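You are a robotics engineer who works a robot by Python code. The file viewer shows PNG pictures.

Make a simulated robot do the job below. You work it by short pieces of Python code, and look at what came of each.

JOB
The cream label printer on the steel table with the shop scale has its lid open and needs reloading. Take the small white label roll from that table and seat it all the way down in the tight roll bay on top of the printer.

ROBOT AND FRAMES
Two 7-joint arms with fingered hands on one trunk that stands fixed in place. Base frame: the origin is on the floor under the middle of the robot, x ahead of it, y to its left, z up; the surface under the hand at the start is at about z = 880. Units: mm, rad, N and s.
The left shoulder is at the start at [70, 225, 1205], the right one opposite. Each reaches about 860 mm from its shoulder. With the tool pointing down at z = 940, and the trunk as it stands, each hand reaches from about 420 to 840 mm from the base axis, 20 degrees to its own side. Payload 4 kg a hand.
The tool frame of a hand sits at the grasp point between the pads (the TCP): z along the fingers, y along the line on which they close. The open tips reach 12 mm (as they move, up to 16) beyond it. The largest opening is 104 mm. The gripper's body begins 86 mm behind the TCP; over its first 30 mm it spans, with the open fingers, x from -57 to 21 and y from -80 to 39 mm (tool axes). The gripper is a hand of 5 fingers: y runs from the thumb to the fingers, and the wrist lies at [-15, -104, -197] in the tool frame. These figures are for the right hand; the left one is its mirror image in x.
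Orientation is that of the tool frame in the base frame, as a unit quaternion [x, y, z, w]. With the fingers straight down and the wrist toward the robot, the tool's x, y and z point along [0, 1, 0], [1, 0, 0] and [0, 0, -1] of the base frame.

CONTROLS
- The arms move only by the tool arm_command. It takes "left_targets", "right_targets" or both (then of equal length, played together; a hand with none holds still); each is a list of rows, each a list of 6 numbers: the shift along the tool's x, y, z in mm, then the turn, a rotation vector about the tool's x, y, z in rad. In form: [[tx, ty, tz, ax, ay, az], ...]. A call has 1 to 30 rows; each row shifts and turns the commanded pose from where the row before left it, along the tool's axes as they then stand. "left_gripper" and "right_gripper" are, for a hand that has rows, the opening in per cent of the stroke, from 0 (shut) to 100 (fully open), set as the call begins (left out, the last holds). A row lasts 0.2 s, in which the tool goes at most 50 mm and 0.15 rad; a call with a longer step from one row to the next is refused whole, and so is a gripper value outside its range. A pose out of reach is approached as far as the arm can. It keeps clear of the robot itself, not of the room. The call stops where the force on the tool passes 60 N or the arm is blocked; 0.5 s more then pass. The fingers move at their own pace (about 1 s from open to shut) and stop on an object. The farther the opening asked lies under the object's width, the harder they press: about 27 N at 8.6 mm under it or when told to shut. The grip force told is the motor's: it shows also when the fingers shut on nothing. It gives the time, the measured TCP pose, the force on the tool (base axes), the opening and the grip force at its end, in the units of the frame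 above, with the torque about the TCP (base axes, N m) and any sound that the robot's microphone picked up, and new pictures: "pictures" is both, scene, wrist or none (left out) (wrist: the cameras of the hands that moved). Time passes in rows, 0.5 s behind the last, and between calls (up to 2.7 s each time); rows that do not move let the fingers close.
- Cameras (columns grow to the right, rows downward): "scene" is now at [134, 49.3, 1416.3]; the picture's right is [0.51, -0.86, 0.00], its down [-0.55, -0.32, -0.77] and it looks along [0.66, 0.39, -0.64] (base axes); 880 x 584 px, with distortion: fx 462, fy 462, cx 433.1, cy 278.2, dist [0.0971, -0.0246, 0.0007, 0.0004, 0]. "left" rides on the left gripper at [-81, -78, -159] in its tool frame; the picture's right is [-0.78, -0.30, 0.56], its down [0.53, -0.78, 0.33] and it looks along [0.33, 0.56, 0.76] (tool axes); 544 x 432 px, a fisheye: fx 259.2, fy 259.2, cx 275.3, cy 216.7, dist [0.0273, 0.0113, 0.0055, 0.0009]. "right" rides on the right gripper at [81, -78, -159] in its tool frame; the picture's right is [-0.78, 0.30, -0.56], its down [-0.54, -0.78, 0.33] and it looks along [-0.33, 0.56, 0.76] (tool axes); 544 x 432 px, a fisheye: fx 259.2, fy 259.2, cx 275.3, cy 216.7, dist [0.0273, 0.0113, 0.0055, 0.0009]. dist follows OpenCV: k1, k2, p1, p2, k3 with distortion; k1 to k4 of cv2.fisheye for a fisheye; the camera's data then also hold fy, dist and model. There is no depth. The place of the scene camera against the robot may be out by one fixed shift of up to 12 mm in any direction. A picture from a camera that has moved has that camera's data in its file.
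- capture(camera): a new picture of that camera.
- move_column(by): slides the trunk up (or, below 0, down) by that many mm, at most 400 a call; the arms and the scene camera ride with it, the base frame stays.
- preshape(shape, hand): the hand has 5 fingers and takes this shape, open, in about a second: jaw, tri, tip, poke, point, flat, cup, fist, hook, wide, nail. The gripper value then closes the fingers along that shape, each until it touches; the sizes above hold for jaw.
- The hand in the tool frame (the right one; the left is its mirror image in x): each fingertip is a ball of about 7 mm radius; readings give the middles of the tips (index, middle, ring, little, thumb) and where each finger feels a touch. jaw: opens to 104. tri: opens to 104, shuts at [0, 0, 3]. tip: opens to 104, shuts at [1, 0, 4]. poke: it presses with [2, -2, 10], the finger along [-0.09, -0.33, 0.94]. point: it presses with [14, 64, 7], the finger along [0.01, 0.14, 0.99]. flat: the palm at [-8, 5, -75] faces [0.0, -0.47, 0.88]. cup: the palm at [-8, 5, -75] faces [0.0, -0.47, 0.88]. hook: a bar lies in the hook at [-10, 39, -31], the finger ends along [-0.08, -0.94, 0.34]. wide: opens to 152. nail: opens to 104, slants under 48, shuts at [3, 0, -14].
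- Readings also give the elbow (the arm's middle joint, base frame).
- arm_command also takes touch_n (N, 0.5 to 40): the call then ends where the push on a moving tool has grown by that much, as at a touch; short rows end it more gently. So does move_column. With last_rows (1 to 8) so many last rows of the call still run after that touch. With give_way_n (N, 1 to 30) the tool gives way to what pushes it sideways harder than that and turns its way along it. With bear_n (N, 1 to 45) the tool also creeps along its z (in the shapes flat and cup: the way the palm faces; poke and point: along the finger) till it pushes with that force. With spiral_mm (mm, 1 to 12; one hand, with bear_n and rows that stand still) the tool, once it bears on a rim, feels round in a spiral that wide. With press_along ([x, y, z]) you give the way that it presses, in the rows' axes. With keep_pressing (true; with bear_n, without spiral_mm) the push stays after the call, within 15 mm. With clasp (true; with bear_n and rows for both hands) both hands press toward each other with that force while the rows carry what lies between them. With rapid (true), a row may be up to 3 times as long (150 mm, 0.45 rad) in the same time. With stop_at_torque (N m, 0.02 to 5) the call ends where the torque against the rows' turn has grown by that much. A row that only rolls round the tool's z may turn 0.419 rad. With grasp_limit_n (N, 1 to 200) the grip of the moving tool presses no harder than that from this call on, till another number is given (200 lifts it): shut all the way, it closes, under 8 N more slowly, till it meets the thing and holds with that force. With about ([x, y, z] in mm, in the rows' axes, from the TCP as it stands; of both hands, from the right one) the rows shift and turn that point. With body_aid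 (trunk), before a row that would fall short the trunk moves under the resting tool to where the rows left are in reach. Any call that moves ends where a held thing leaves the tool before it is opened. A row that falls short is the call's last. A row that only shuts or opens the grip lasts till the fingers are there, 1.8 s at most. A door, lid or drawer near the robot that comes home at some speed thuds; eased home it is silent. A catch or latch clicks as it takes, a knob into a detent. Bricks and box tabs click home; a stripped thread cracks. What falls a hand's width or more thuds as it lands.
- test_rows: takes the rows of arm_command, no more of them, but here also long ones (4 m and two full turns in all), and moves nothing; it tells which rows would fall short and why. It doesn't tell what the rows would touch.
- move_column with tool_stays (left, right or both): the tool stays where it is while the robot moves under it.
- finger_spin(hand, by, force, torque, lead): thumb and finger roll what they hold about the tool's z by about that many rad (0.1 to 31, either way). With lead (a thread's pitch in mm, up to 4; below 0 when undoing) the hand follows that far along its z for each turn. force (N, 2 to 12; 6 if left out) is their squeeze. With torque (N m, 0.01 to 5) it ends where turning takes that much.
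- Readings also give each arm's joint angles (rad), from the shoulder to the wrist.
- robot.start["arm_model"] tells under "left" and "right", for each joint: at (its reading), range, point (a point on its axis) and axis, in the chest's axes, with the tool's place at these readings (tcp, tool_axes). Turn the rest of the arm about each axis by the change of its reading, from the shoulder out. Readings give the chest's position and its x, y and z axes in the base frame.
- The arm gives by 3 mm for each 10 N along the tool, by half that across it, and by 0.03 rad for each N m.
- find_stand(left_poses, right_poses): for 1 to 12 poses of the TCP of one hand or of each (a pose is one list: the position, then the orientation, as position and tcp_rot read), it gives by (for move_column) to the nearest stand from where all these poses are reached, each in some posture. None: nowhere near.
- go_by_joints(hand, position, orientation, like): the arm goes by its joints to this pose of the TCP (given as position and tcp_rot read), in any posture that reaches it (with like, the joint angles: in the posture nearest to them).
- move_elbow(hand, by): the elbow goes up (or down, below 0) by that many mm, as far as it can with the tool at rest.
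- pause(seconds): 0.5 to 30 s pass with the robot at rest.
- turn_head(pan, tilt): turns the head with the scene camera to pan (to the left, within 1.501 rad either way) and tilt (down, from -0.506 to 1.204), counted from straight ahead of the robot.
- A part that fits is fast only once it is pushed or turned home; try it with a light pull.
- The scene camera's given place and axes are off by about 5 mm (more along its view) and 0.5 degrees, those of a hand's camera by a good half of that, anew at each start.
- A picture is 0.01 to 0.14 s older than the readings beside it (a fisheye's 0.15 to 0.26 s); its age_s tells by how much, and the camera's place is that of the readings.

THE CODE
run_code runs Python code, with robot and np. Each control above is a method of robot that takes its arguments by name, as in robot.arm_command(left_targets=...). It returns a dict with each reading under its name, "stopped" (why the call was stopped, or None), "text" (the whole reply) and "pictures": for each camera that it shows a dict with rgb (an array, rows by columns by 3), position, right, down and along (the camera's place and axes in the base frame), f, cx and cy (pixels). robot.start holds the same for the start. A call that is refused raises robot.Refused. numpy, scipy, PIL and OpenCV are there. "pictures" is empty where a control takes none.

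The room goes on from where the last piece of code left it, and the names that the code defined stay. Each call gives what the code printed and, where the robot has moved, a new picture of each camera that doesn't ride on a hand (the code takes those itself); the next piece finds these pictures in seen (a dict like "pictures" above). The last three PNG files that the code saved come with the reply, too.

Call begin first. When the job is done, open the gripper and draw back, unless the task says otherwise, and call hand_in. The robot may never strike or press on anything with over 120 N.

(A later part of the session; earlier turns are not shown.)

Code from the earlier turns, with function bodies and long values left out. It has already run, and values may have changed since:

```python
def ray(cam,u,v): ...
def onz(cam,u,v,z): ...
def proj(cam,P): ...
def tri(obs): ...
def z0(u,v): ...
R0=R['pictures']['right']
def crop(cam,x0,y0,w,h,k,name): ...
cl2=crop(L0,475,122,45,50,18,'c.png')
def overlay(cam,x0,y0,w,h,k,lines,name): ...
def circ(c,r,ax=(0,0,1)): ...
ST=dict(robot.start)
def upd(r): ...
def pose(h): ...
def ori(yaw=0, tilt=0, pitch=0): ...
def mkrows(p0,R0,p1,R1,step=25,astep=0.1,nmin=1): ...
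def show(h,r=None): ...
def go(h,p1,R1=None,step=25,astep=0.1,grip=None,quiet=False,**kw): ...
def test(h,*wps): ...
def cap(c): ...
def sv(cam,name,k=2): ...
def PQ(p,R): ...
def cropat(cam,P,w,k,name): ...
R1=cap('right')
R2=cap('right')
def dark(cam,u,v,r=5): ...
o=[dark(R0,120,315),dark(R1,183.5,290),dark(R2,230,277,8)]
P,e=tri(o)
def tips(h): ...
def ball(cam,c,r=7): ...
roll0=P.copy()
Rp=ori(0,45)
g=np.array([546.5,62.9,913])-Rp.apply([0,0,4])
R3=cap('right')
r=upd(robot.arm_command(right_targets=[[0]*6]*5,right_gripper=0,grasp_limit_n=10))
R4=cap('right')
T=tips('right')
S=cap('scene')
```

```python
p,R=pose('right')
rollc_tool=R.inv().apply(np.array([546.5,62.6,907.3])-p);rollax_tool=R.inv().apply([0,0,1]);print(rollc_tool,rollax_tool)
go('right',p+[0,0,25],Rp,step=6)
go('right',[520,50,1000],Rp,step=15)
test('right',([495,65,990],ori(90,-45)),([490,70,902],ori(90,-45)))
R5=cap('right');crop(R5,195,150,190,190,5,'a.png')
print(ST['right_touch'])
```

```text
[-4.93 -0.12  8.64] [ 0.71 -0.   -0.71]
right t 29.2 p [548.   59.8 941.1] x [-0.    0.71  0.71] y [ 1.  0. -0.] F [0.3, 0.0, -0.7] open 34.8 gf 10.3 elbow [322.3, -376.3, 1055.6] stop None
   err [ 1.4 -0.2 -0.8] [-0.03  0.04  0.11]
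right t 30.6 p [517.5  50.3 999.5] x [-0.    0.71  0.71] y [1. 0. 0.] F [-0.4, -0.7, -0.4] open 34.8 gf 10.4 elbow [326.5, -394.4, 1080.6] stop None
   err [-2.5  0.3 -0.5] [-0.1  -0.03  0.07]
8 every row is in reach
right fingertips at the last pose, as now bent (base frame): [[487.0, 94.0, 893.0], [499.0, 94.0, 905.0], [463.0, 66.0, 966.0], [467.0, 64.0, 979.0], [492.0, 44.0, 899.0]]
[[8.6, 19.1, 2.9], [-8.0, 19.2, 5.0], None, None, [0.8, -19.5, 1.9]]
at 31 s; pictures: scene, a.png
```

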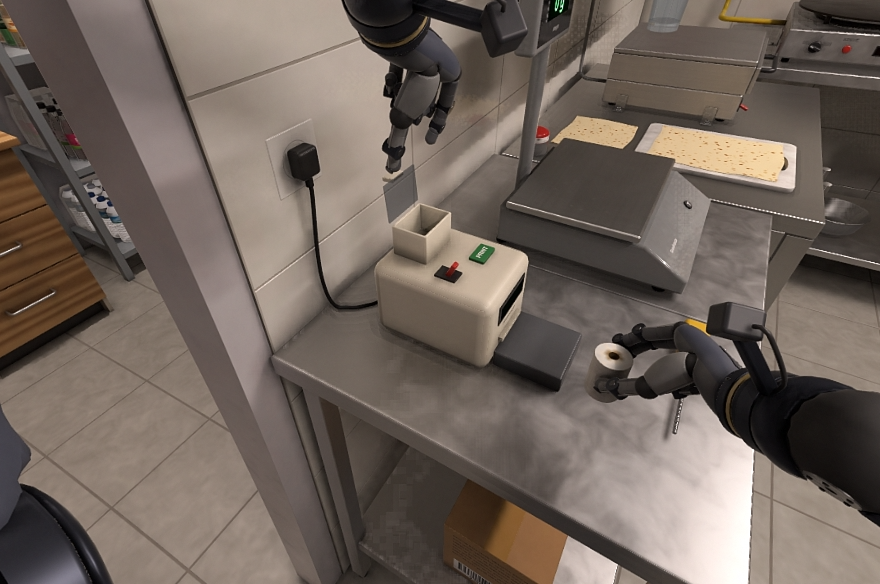

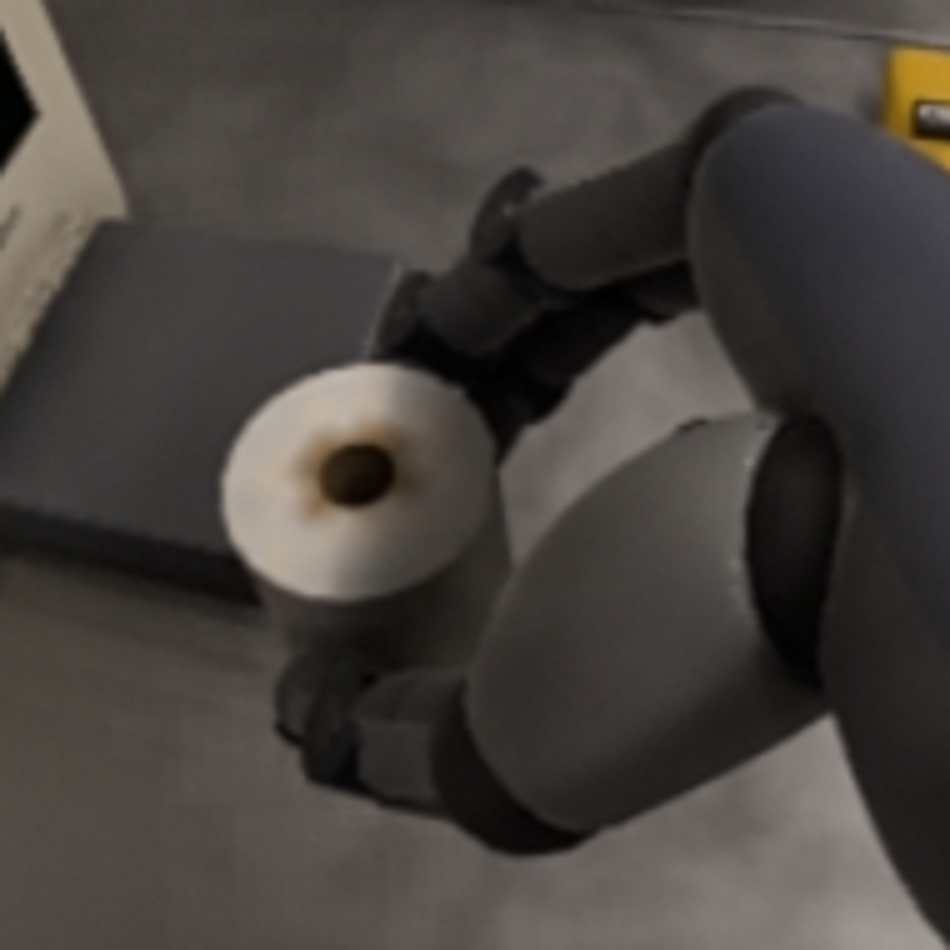

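```python
Rl=ori(90,-45)
go('right',[495,65,990],Rl,step=15,astep=0.08)
go('right',[485,70,930],Rl,step=12)
upd(robot.pause(seconds=0.5))
R6=cap('right');sv(R6,'a.png')
S=cap('scene')
p,R=pose('right');c=p+R.apply(rollc_tool);ax=R.apply(rollax_tool);print(c,ax,ST['right_touch'])
overlay(S,450,340,200,200,5,[circ(c+28.5*ax,20,ax),circ(c-28.5*ax,20,ax)],'b.png')
```

```text
right t 36.5 p [496.8  64.5 991.7] x [-0.71 -0.   -0.71] y [-0.  1.  0.] F [0.4, 0.1, -0.2] open 34.1 gf 9.8 elbow [380.5, -339.8, 1229.4] stop None
   err [ 1.8 -0.5  1.7] [0.17 0.08 0.19]
right t 38.1 p [484.   69.3 927.2] x [-0.71 -0.   -0.71] y [-0.  1.  0.] F [0.0, 0.2, 0.1] open 34.1 gf 9.3 elbow [381.9, -331.0, 1166.0] stop None
   err [-1.  -0.7 -2.8] [0.06 0.08 0.15]
[493.39  69.41 924.77] [-1. -0.  0.] [[8.2, 19.1, 2.3], [-7.7, 19.2, 4.7], None, None, [-0.4, -20.4, 2.2]]
at 39 s; pictures: scene, a.png, b.png
```

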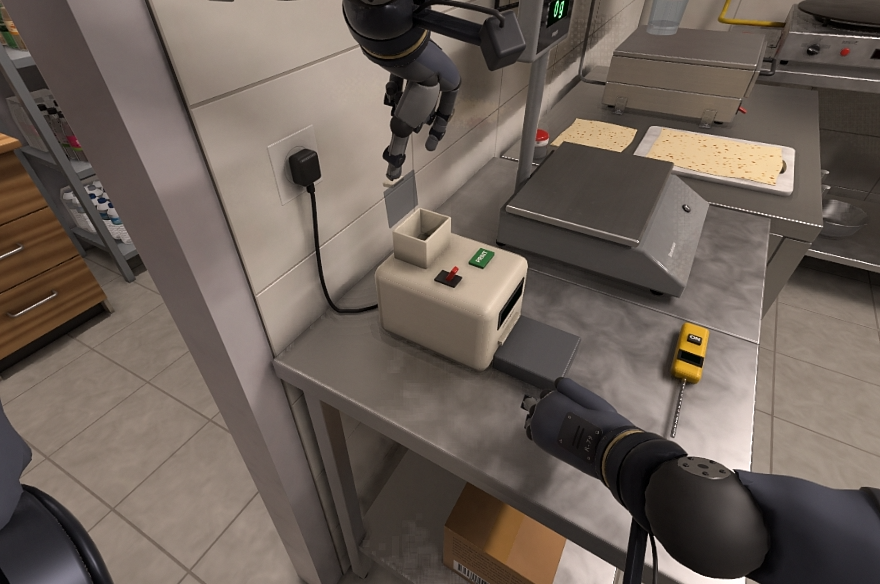

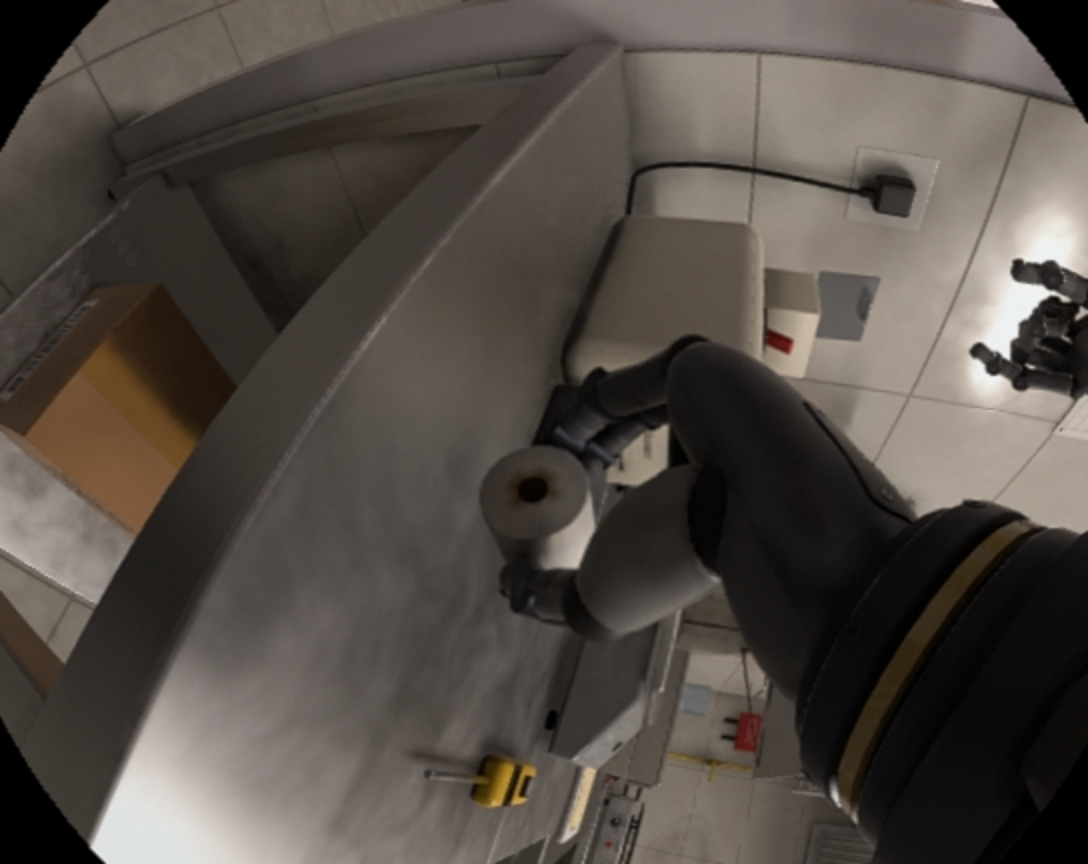

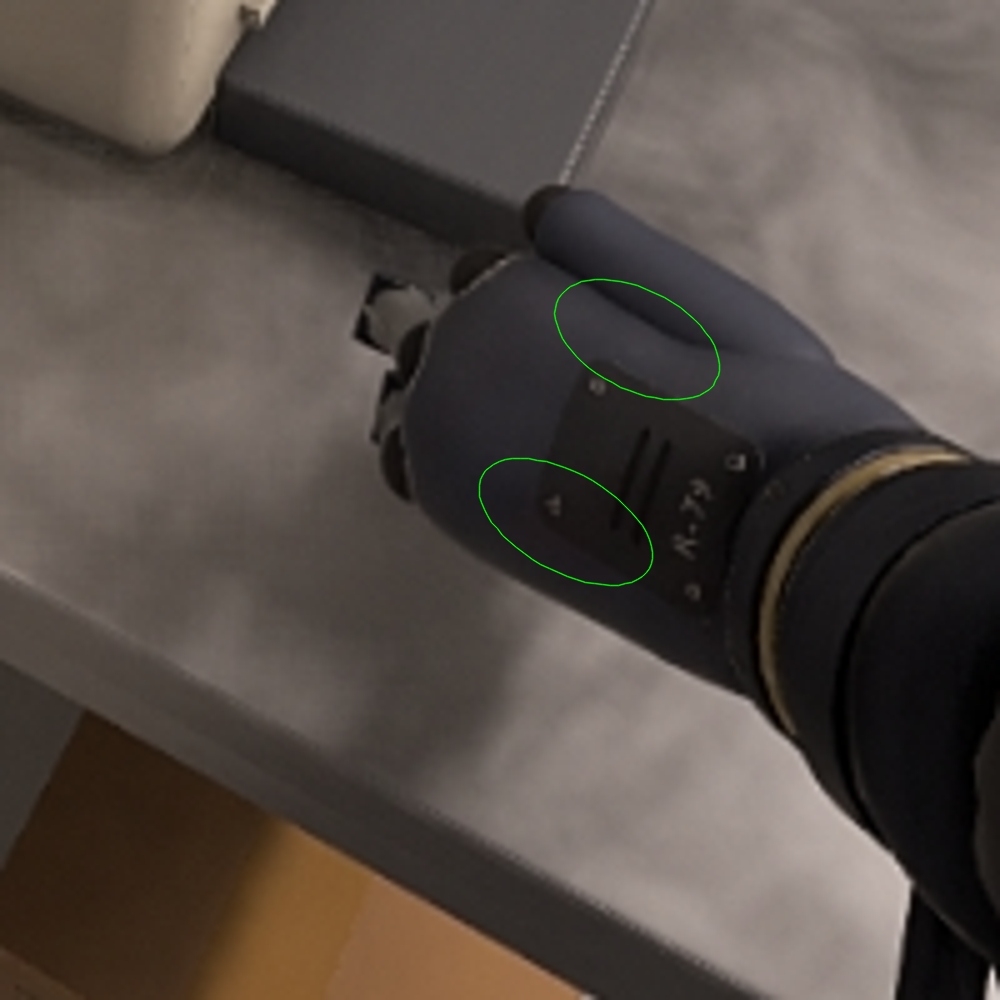

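```python
go('right',[485,70,910],Rl,step=5)
r=go('right',[485,70,896],Rl,step=1,touch_n=2.5)
r=upd(robot.pause(seconds=0.6));print(r['right_position'],r['right_mean force'],r['right_touch'])
R7=cap('right');crop(R7,195,150,190,190,5,'a.png')
```

```text
right t 39.8 p [485.2  70.  910.9] x [-0.71  0.   -0.7 ] y [-0.  1.  0.] F [0.3, -0.6, -0.3] open 34.1 gf 10.0 elbow [356.7, -342.0, 1096.0] stop None
   err [0.2 0.  0.9] [0.11 0.18 0.04]
t: 41.7
left_position: [531.0, 310.1, 1199.9]
left_tcp_rot: [0.701, 0.701, 0.093, -0.095]
left_ft_force: [-0.1, -0.3, -0.1]
left_ft_torque: [0.02, 0.01, -0.04]
left_opening: 62.5
left_grip_force: 0.1
left_shape: tip
left_fingertips: [[-0.5, 38.2, 3.8], [9.7, -2.5, -48.0], [24.4, -7.8, -55.6], [37.0, -7.6, -61.5], [0.4, -38.8, 2.7]]
left_joint angles: [-0.457, 2.285, 0.73, 1.901, 1.574, -1.192, 0.78]
left_elbow: [183.4, 465.0, 1403.2]
right_position: [485.8, 68.1, 906.2]
right_tcp_rot: [0.003, 0.924, 0.0, 0.382]
right_ft_force: [0.3, 0.8, -0.9]
right_ft_torque: [0.01, -0.01, 0.05]
right_opening: 12.1
right_grip_force: 0.1
right_shape: tri
right_fingertips: [[9.0, 12.8, 3.2], [-8.7, 12.0, 3.4], [-25.2, -6.7, -56.3], [-36.5, -8.8, -62.4], [-0.2, -14.9, 3.5]]
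right_joint angles: [1.196, 0.426, -1.688, 2.018, -2.866, 0.913, -3.0]
right_elbow: [357.4, -343.7, 1091.6]
right joints allow a turn about the tool's z of: [0.0, -0.698]
trunk travel left (down, up): [-703.0, 237.0]
chest position: [0.5, 0.2, 1207.9]
chest axes: [[1.0, 0.0, -0.0001], [0.0, 1.0, -0.0001], [0.0001, 0.0001, 1.0]]
head pan, tilt: [0.531, 0.696]
stopped in row 7 (right hand): the held thing left the tool; the commanded pose is now the measured one
right t 41.7 p [485.8  68.1 906.2] x [-0.71  0.01 -0.71] y [0.01 1.   0.  ] F [0.3, 0.8, -0.9] open 12.1 gf 0.1 elbow [357.4, -343.7, 1091.6] stop stopped in row 7 (right hand): the held thing left the tool; the commanded pose is now the measured one
   err [ 0.8 -1.9 10.2] [ 0.13  0.08 -0.32]
Traceback (most recent call last):
  File "code17", line 4, in <module>
    r=upd(robot.pause(seconds=0.6));print(r['right_position'],r['right_mean force'],r['right_touch'])
                                                                                    ~^^^^^^^^^^^^^^^
KeyError: 'right_touch'
at 42 s; pictures: scene
```

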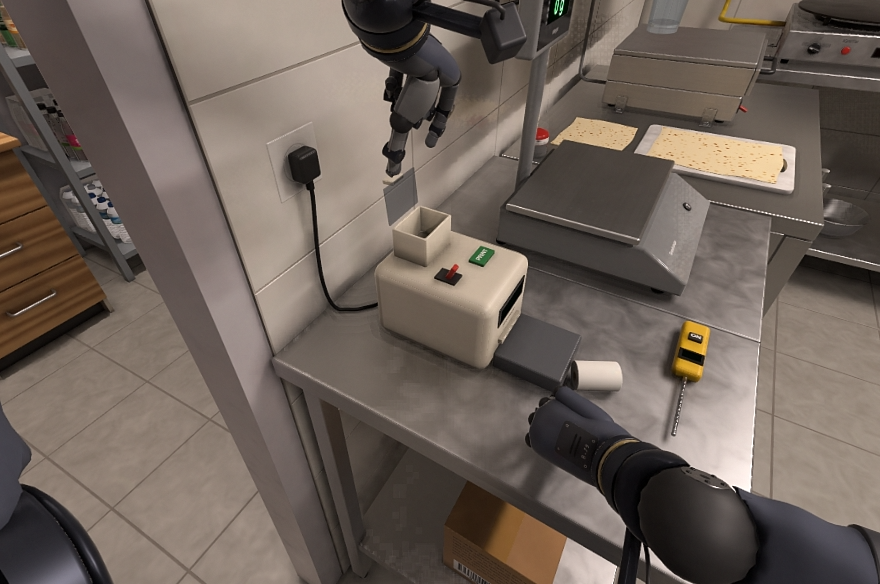

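```python
Sa=cap('scene');Ra=cap('right')
upd(robot.pause(seconds=1.0))
Sb=cap('scene');Rb=cap('right')
crop(Sa,520,310,160,120,6,'a.png');csb=crop(Sb,520,310,160,120,6,'b.png');sv(Rb,'c.png')
```

```text
at 43 s; pictures: scene, a.png, b.png, c.png
```

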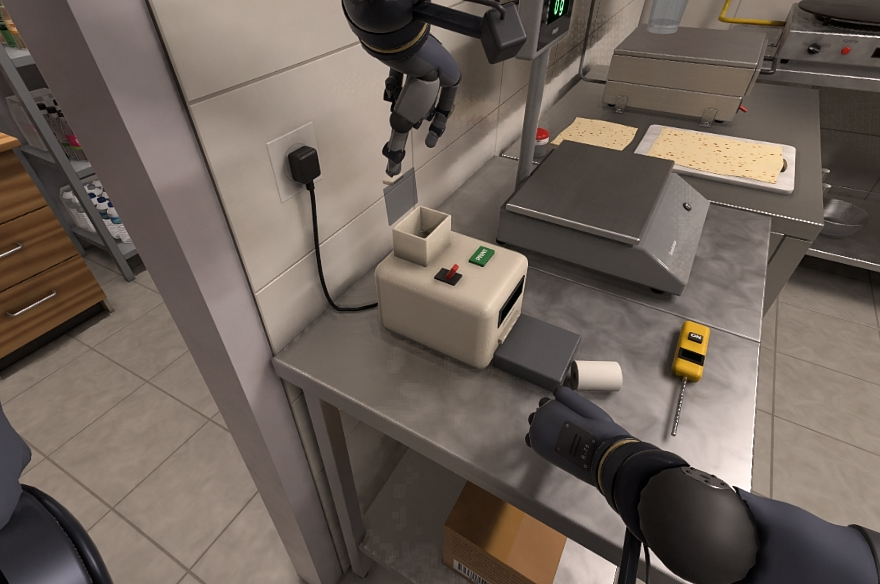

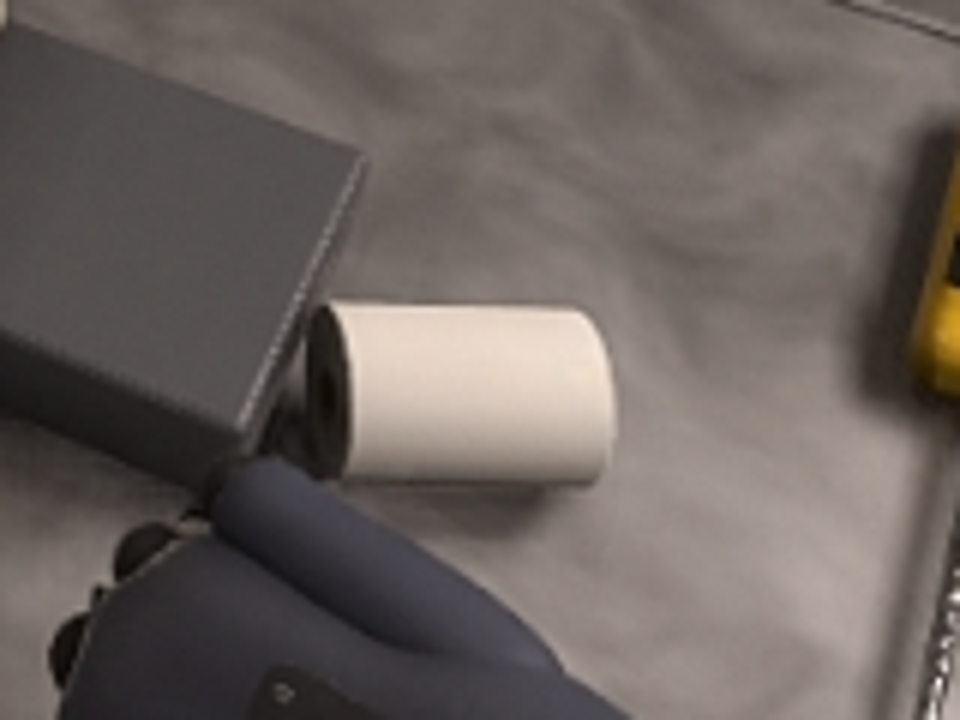

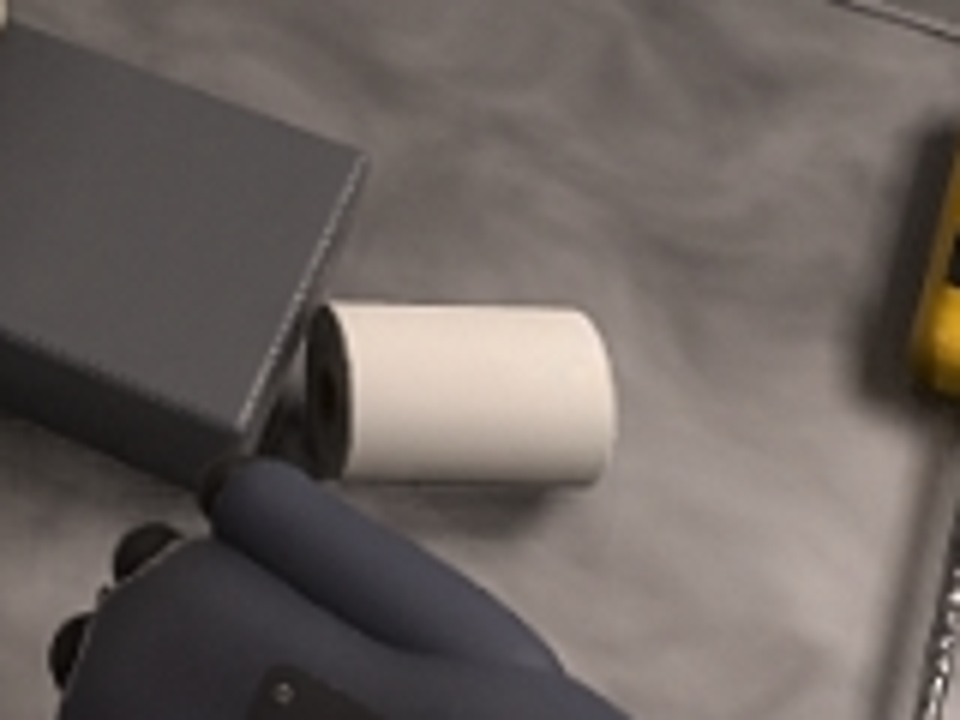

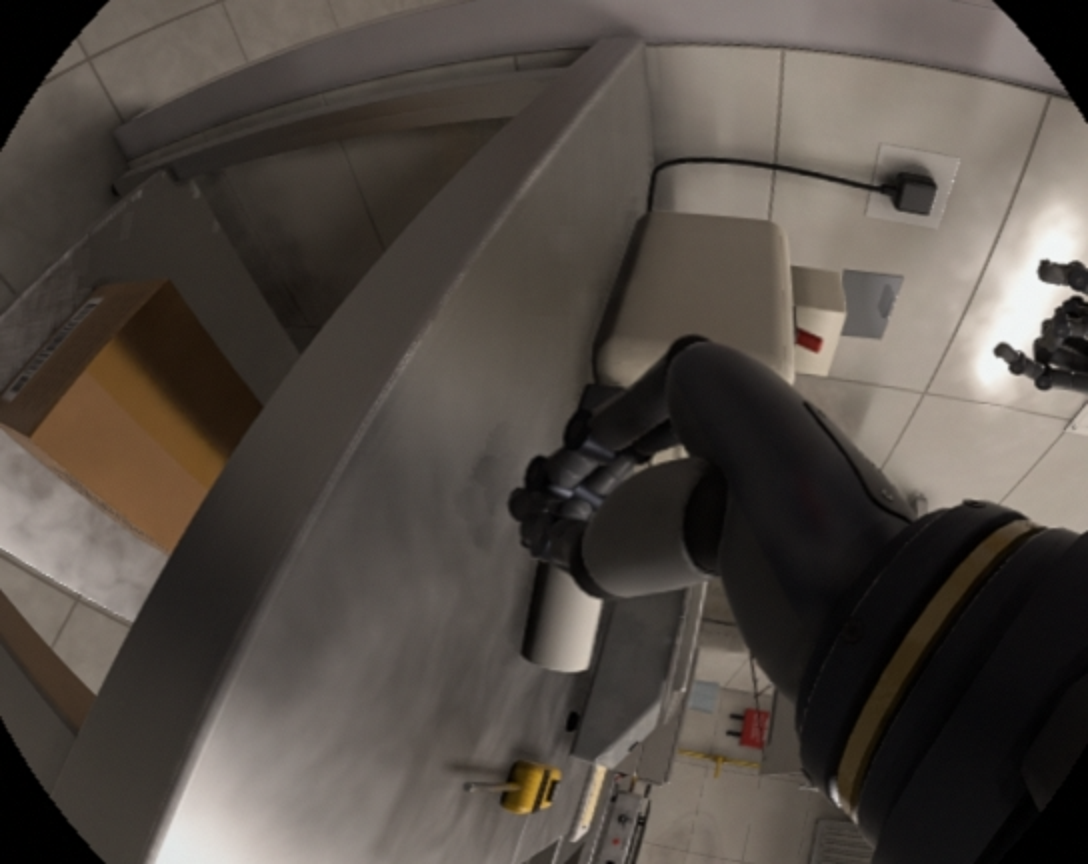

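```python
go('right',[480,60,990],Rl,step=15)
go('right',[540,20,1010],ori(45,-10),step=15,astep=0.1,grip=70)
upd(robot.pause(seconds=0.5))
R8=cap('right');S8=cap('scene');L8=cap('left')
sv(R8,'a.png');cs8=crop(S8,520,310,160,120,7,'b.png')
```

```text
right t 45.0 p [479.6  60.3 991.2] x [-0.71 -0.   -0.71] y [-0.  1. -0.] F [0.5, -0.1, 0.2] open 0.0 gf 10.7 elbow [377.7, -344.1, 1210.9] stop None
   err [-0.4  0.3  1.2] [-0.04 -0.03  0.11]
right t 47.4 p [ 539.5   20.5 1009.4] x [-0.69  0.7  -0.17] y [0.71 0.7  0.  ] F [0.7, -0.1, -0.1] open 73.3 gf 0.0 elbow [380.0, -340.6, 1216.8] stop None
   err [-0.5  0.5 -0.6] [ 0.27  0.2  -0.2 ]
at 48 s; pictures: scene, a.png, b.png
```

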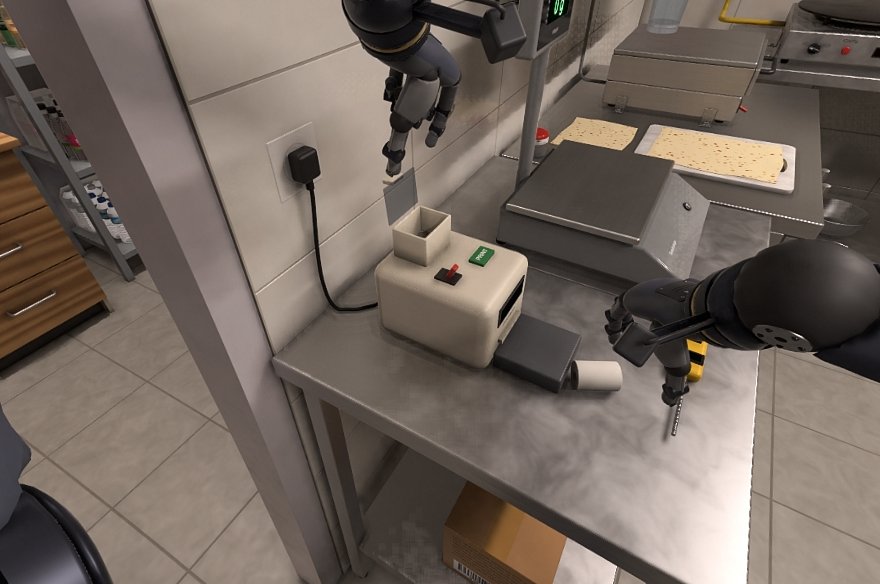

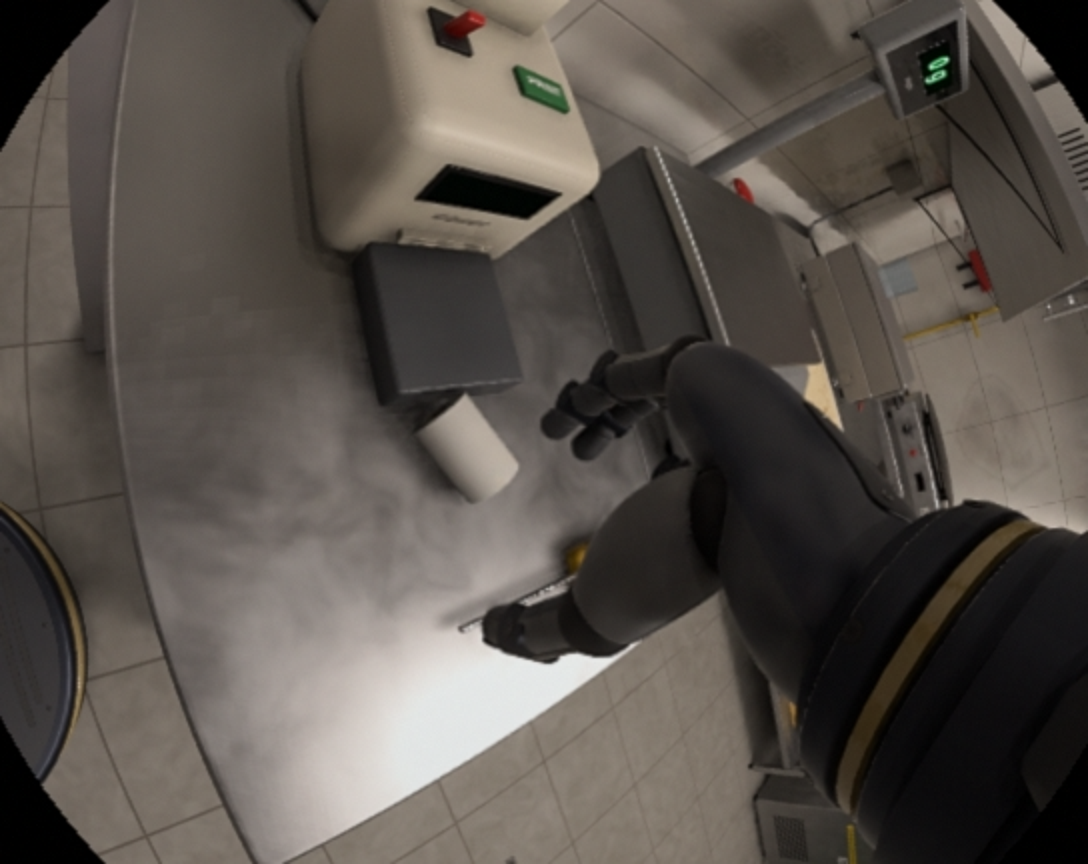

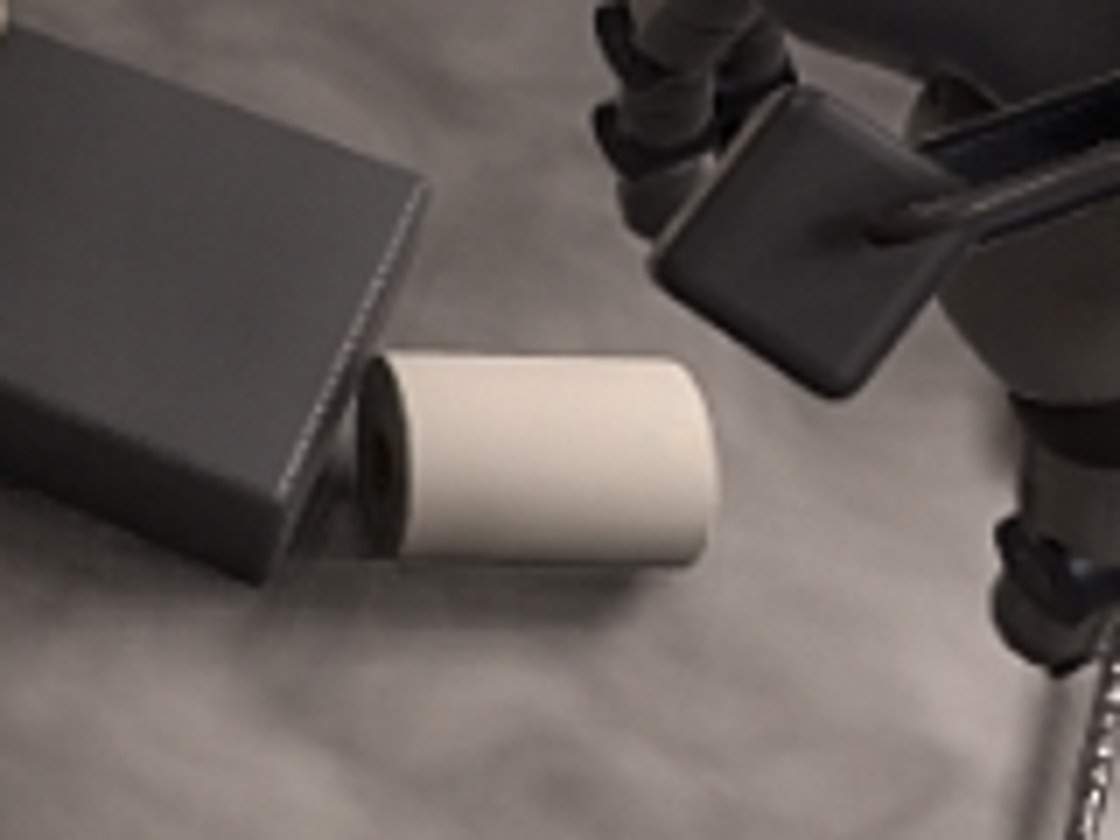

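```python
cr8=crop(R8,170,170,110,110,10,'a.png')
print('end',onz(*cs8(384,457),901))
for p in [(385,351),(665,359),(398,560),(690,565)]: print(onz(*cs8(*p),901))
```

```text
end [587.27  88.22 901.  ]
[613.79  96.06 901.  ]
[640.72  47.59 901.  ]
[564.56  78.68 901.  ]
[592.02  31.5  901.  ]
at 48 s; pictures: a.png
```

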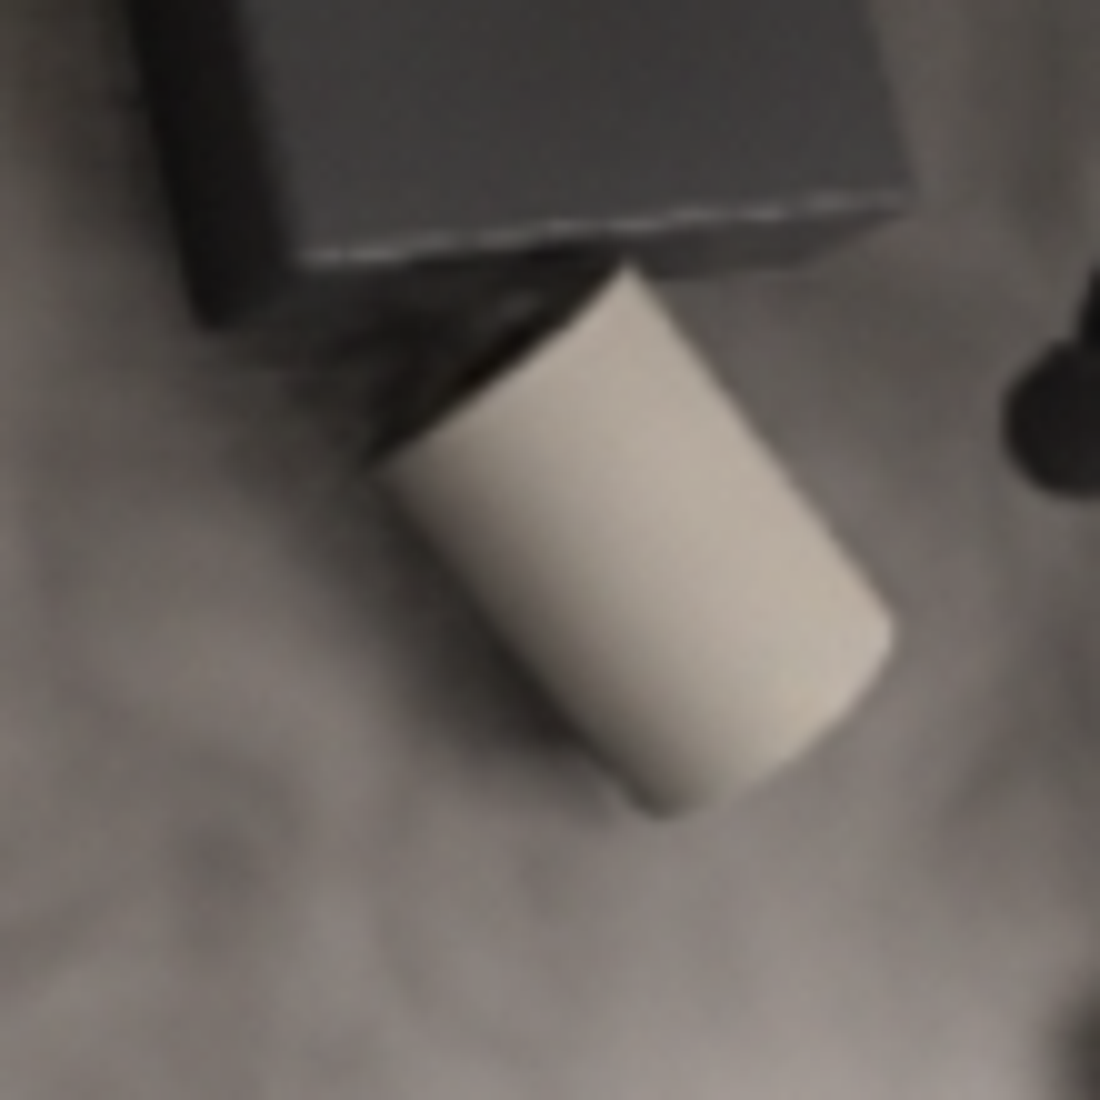

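```python
Q=[onz(*cr8(*p),899) for p in [(628,260),(370,468),(895,630),(660,820)]]
print(np.array(Q))
e1=(Q[0]+Q[1])/2;e2=(Q[2]+Q[3])/2;print(e1,e2,np.linalg.norm(e2-e1),np.degrees(np.arctan2(*(e2-e1)[1::-1])))
print('tray',tri([cr8(300,265),cs8(278,503)]),tri([cr8(910,195),cs8(428,180)]),tri([cr8(205,328),cs8(262,583)]))
def cyl(cam,c,ax,r=20,L=57):
    ax=np.array(ax,float);ax/=np.linalg.norm(ax);c=np.array(c,float)
    v=c-cam['position'];v-=ax*(v@ax);d=np.linalg.norm(v);v/=d;n=np.cross(ax,v);a=r/d
    out=[circ(c+ax*L/2,r,ax),circ(c-ax*L/2,r,ax)]
    for sg in(1,-1):
        o=r*(sg*n*np.sqrt(1-a*a)-v*a);out.append(np.linspace(c+o-ax*L/2,c+o+ax*L/2,8))
    return out
def az(a): return np.array([np.cos(np.radians(a)),np.sin(np.radians(a)),0])
c=(e1+e2)/2
overlay(R8,170,170,110,110,10,cyl(R8,c,az(-61)),'a.png')
```

```text
[[605.67 101.88 899.  ]
 [561.81  81.13 899.  ]
 [632.81  48.95 899.  ]
 [588.59  33.76 899.  ]]
[583.74  91.51 899.  ] [610.7   41.35 899.  ] 56.939035496987216 -61.74418709431054
tray (array([542.11,  98.88, 928.43]), [0.9, 0.9]) (array([622.36,  97.8 , 938.19]), [3.2, 3.2]) (array([540.97,  98.14, 907.05]), [0.4, 0.4])
at 48 s; pictures: a.png
```

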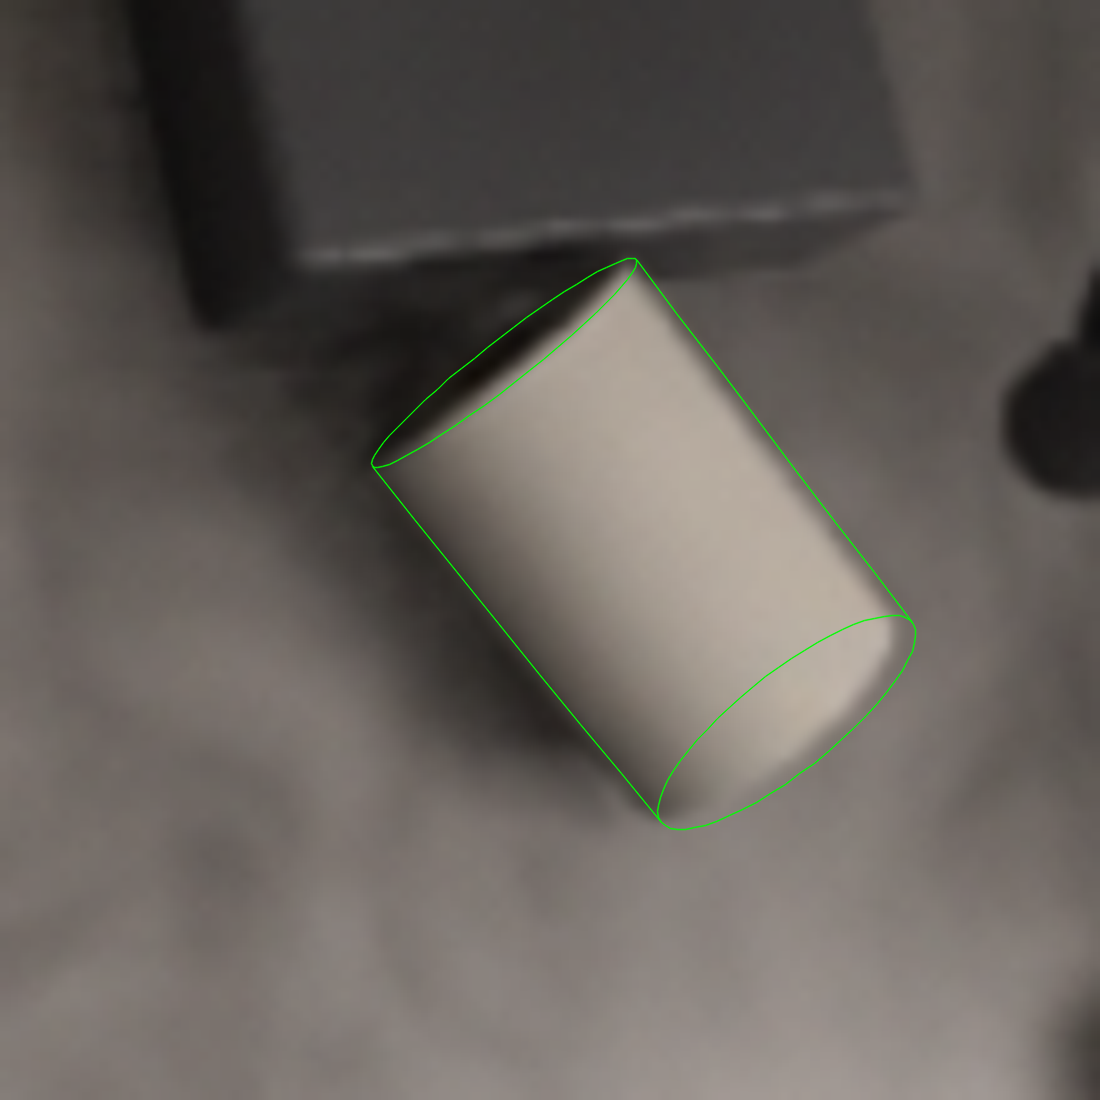

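```python
Rg=ori(28,0)
c=np.array([594.5,64,899]);g=c+az(-62)*3+[0,0,3]
test('right',(g+[0,0,50],Rg),(g,Rg),(g+[-50,-20,3],Rg))
go('right',g+[0,0,45],Rg,step=12,grip=56)
upd(robot.pause(seconds=0.5))
R9=cap('right');T=tips('right')
overlay(R9,195,150,190,190,6,cyl(R9,c,az(-62))+[ball(R9,T[i]) for i in (0,1,4)],'a.png')
```

```text
4 every row is in reach
right fingertips at the last pose, as now bent (base frame): [[581.0, 69.0, 901.0], [589.0, 54.0, 901.0], [552.0, 16.0, 961.0], [556.0, 6.0, 967.0], [508.0, 21.0, 902.0]]
right t 49.9 p [596.   60.4 946. ] x [-0.47  0.88  0.  ] y [0.88 0.47 0.01] F [0.5, 0.6, 0.0] open 58.4 gf 0.1 elbow [392.0, -290.3, 1166.5] stop None
   err [ 0.09 -0.95 -1.  ] [ 0.29 -0.18  0.25]
at 50 s; pictures: scene, a.png
```

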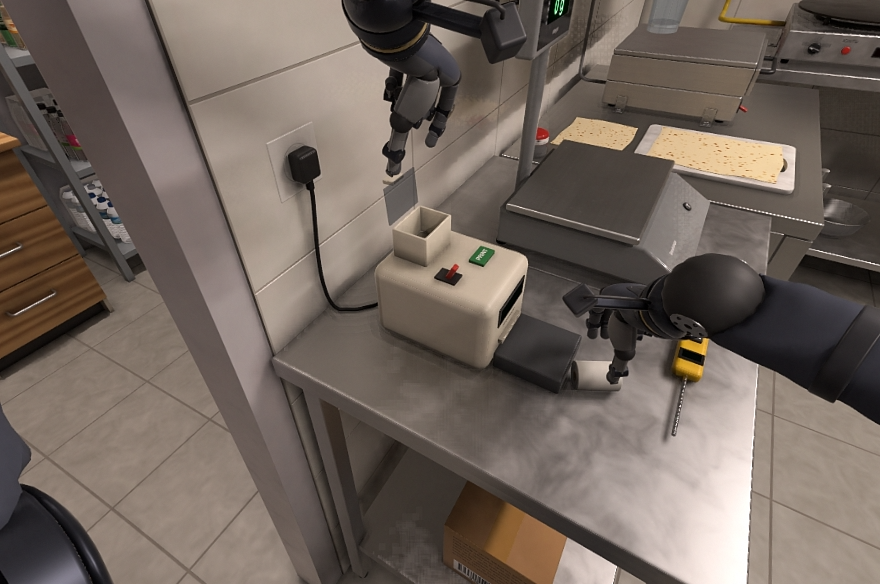

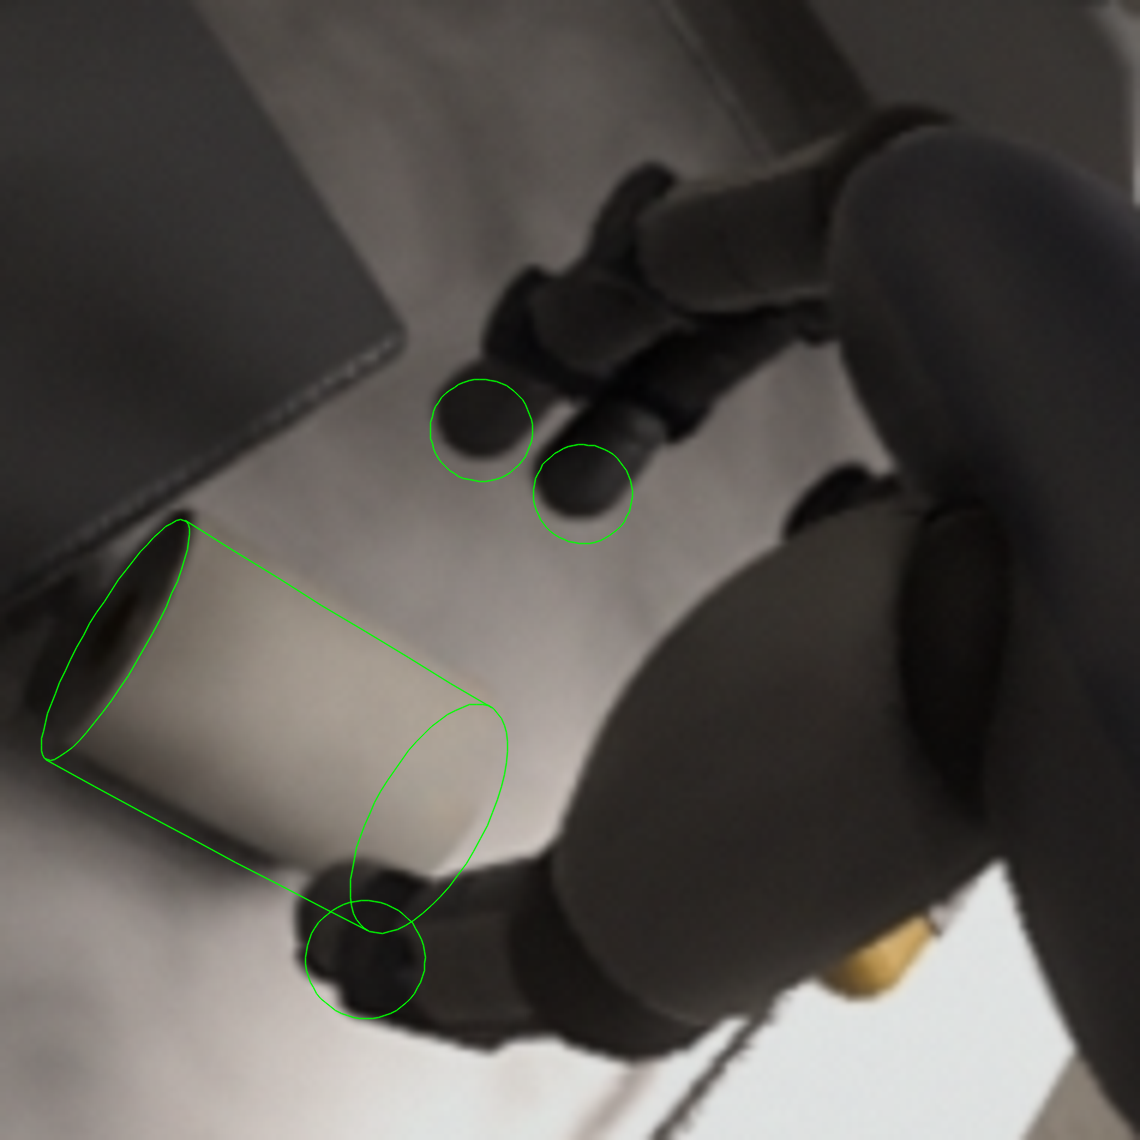

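```python
go('right',g+[0,0,-0.5],Rg,step=5,touch_n=3)
r=upd(robot.arm_command(right_targets=[[0]*6]*2,right_gripper=45));print(r['right_opening'],r.get('right_touch'))
r=upd(robot.arm_command(right_targets=[[0]*6]*6,right_gripper=25,grasp_limit_n=4));print(r['right_opening'],r['right_grip_force'],r.get('right_touch'),r['right_fingertips'],r['right_mean force'],r['stopped'])
R9=cap('right');T=tips('right')
overlay(R9,195,150,190,190,6,cyl(R9,c,az(-62))+[ball(R9,T[i]) for i in (0,1,4)],'a.png')
```

```text
right t 52.7 p [595.5  61.4 901.4] x [-0.47  0.89  0.  ] y [ 0.89  0.47 -0.  ] F [-0.5, 0.0, 0.2] open 58.4 gf 0.0 elbow [390.4, -281.0, 1145.1] stop None
   err [-0.41  0.05 -0.1 ] [-0.04  0.16 -0.26]
46.0 None
37.5 4.2 [[9.4, 19.3, 3.7], [-9.1, 19.1, 3.8], None, None, [0.2, -21.4, 3.3]] [[9.0, 24.5, 4.4], [-8.6, 25.0, 2.6], [-25.3, -6.1, -61.9], [-36.3, -6.0, -67.3], [-0.1, -27.5, 3.4]] [-0.03, 0.13, -0.06] None
at 56 s; pictures: scene, a.png
```

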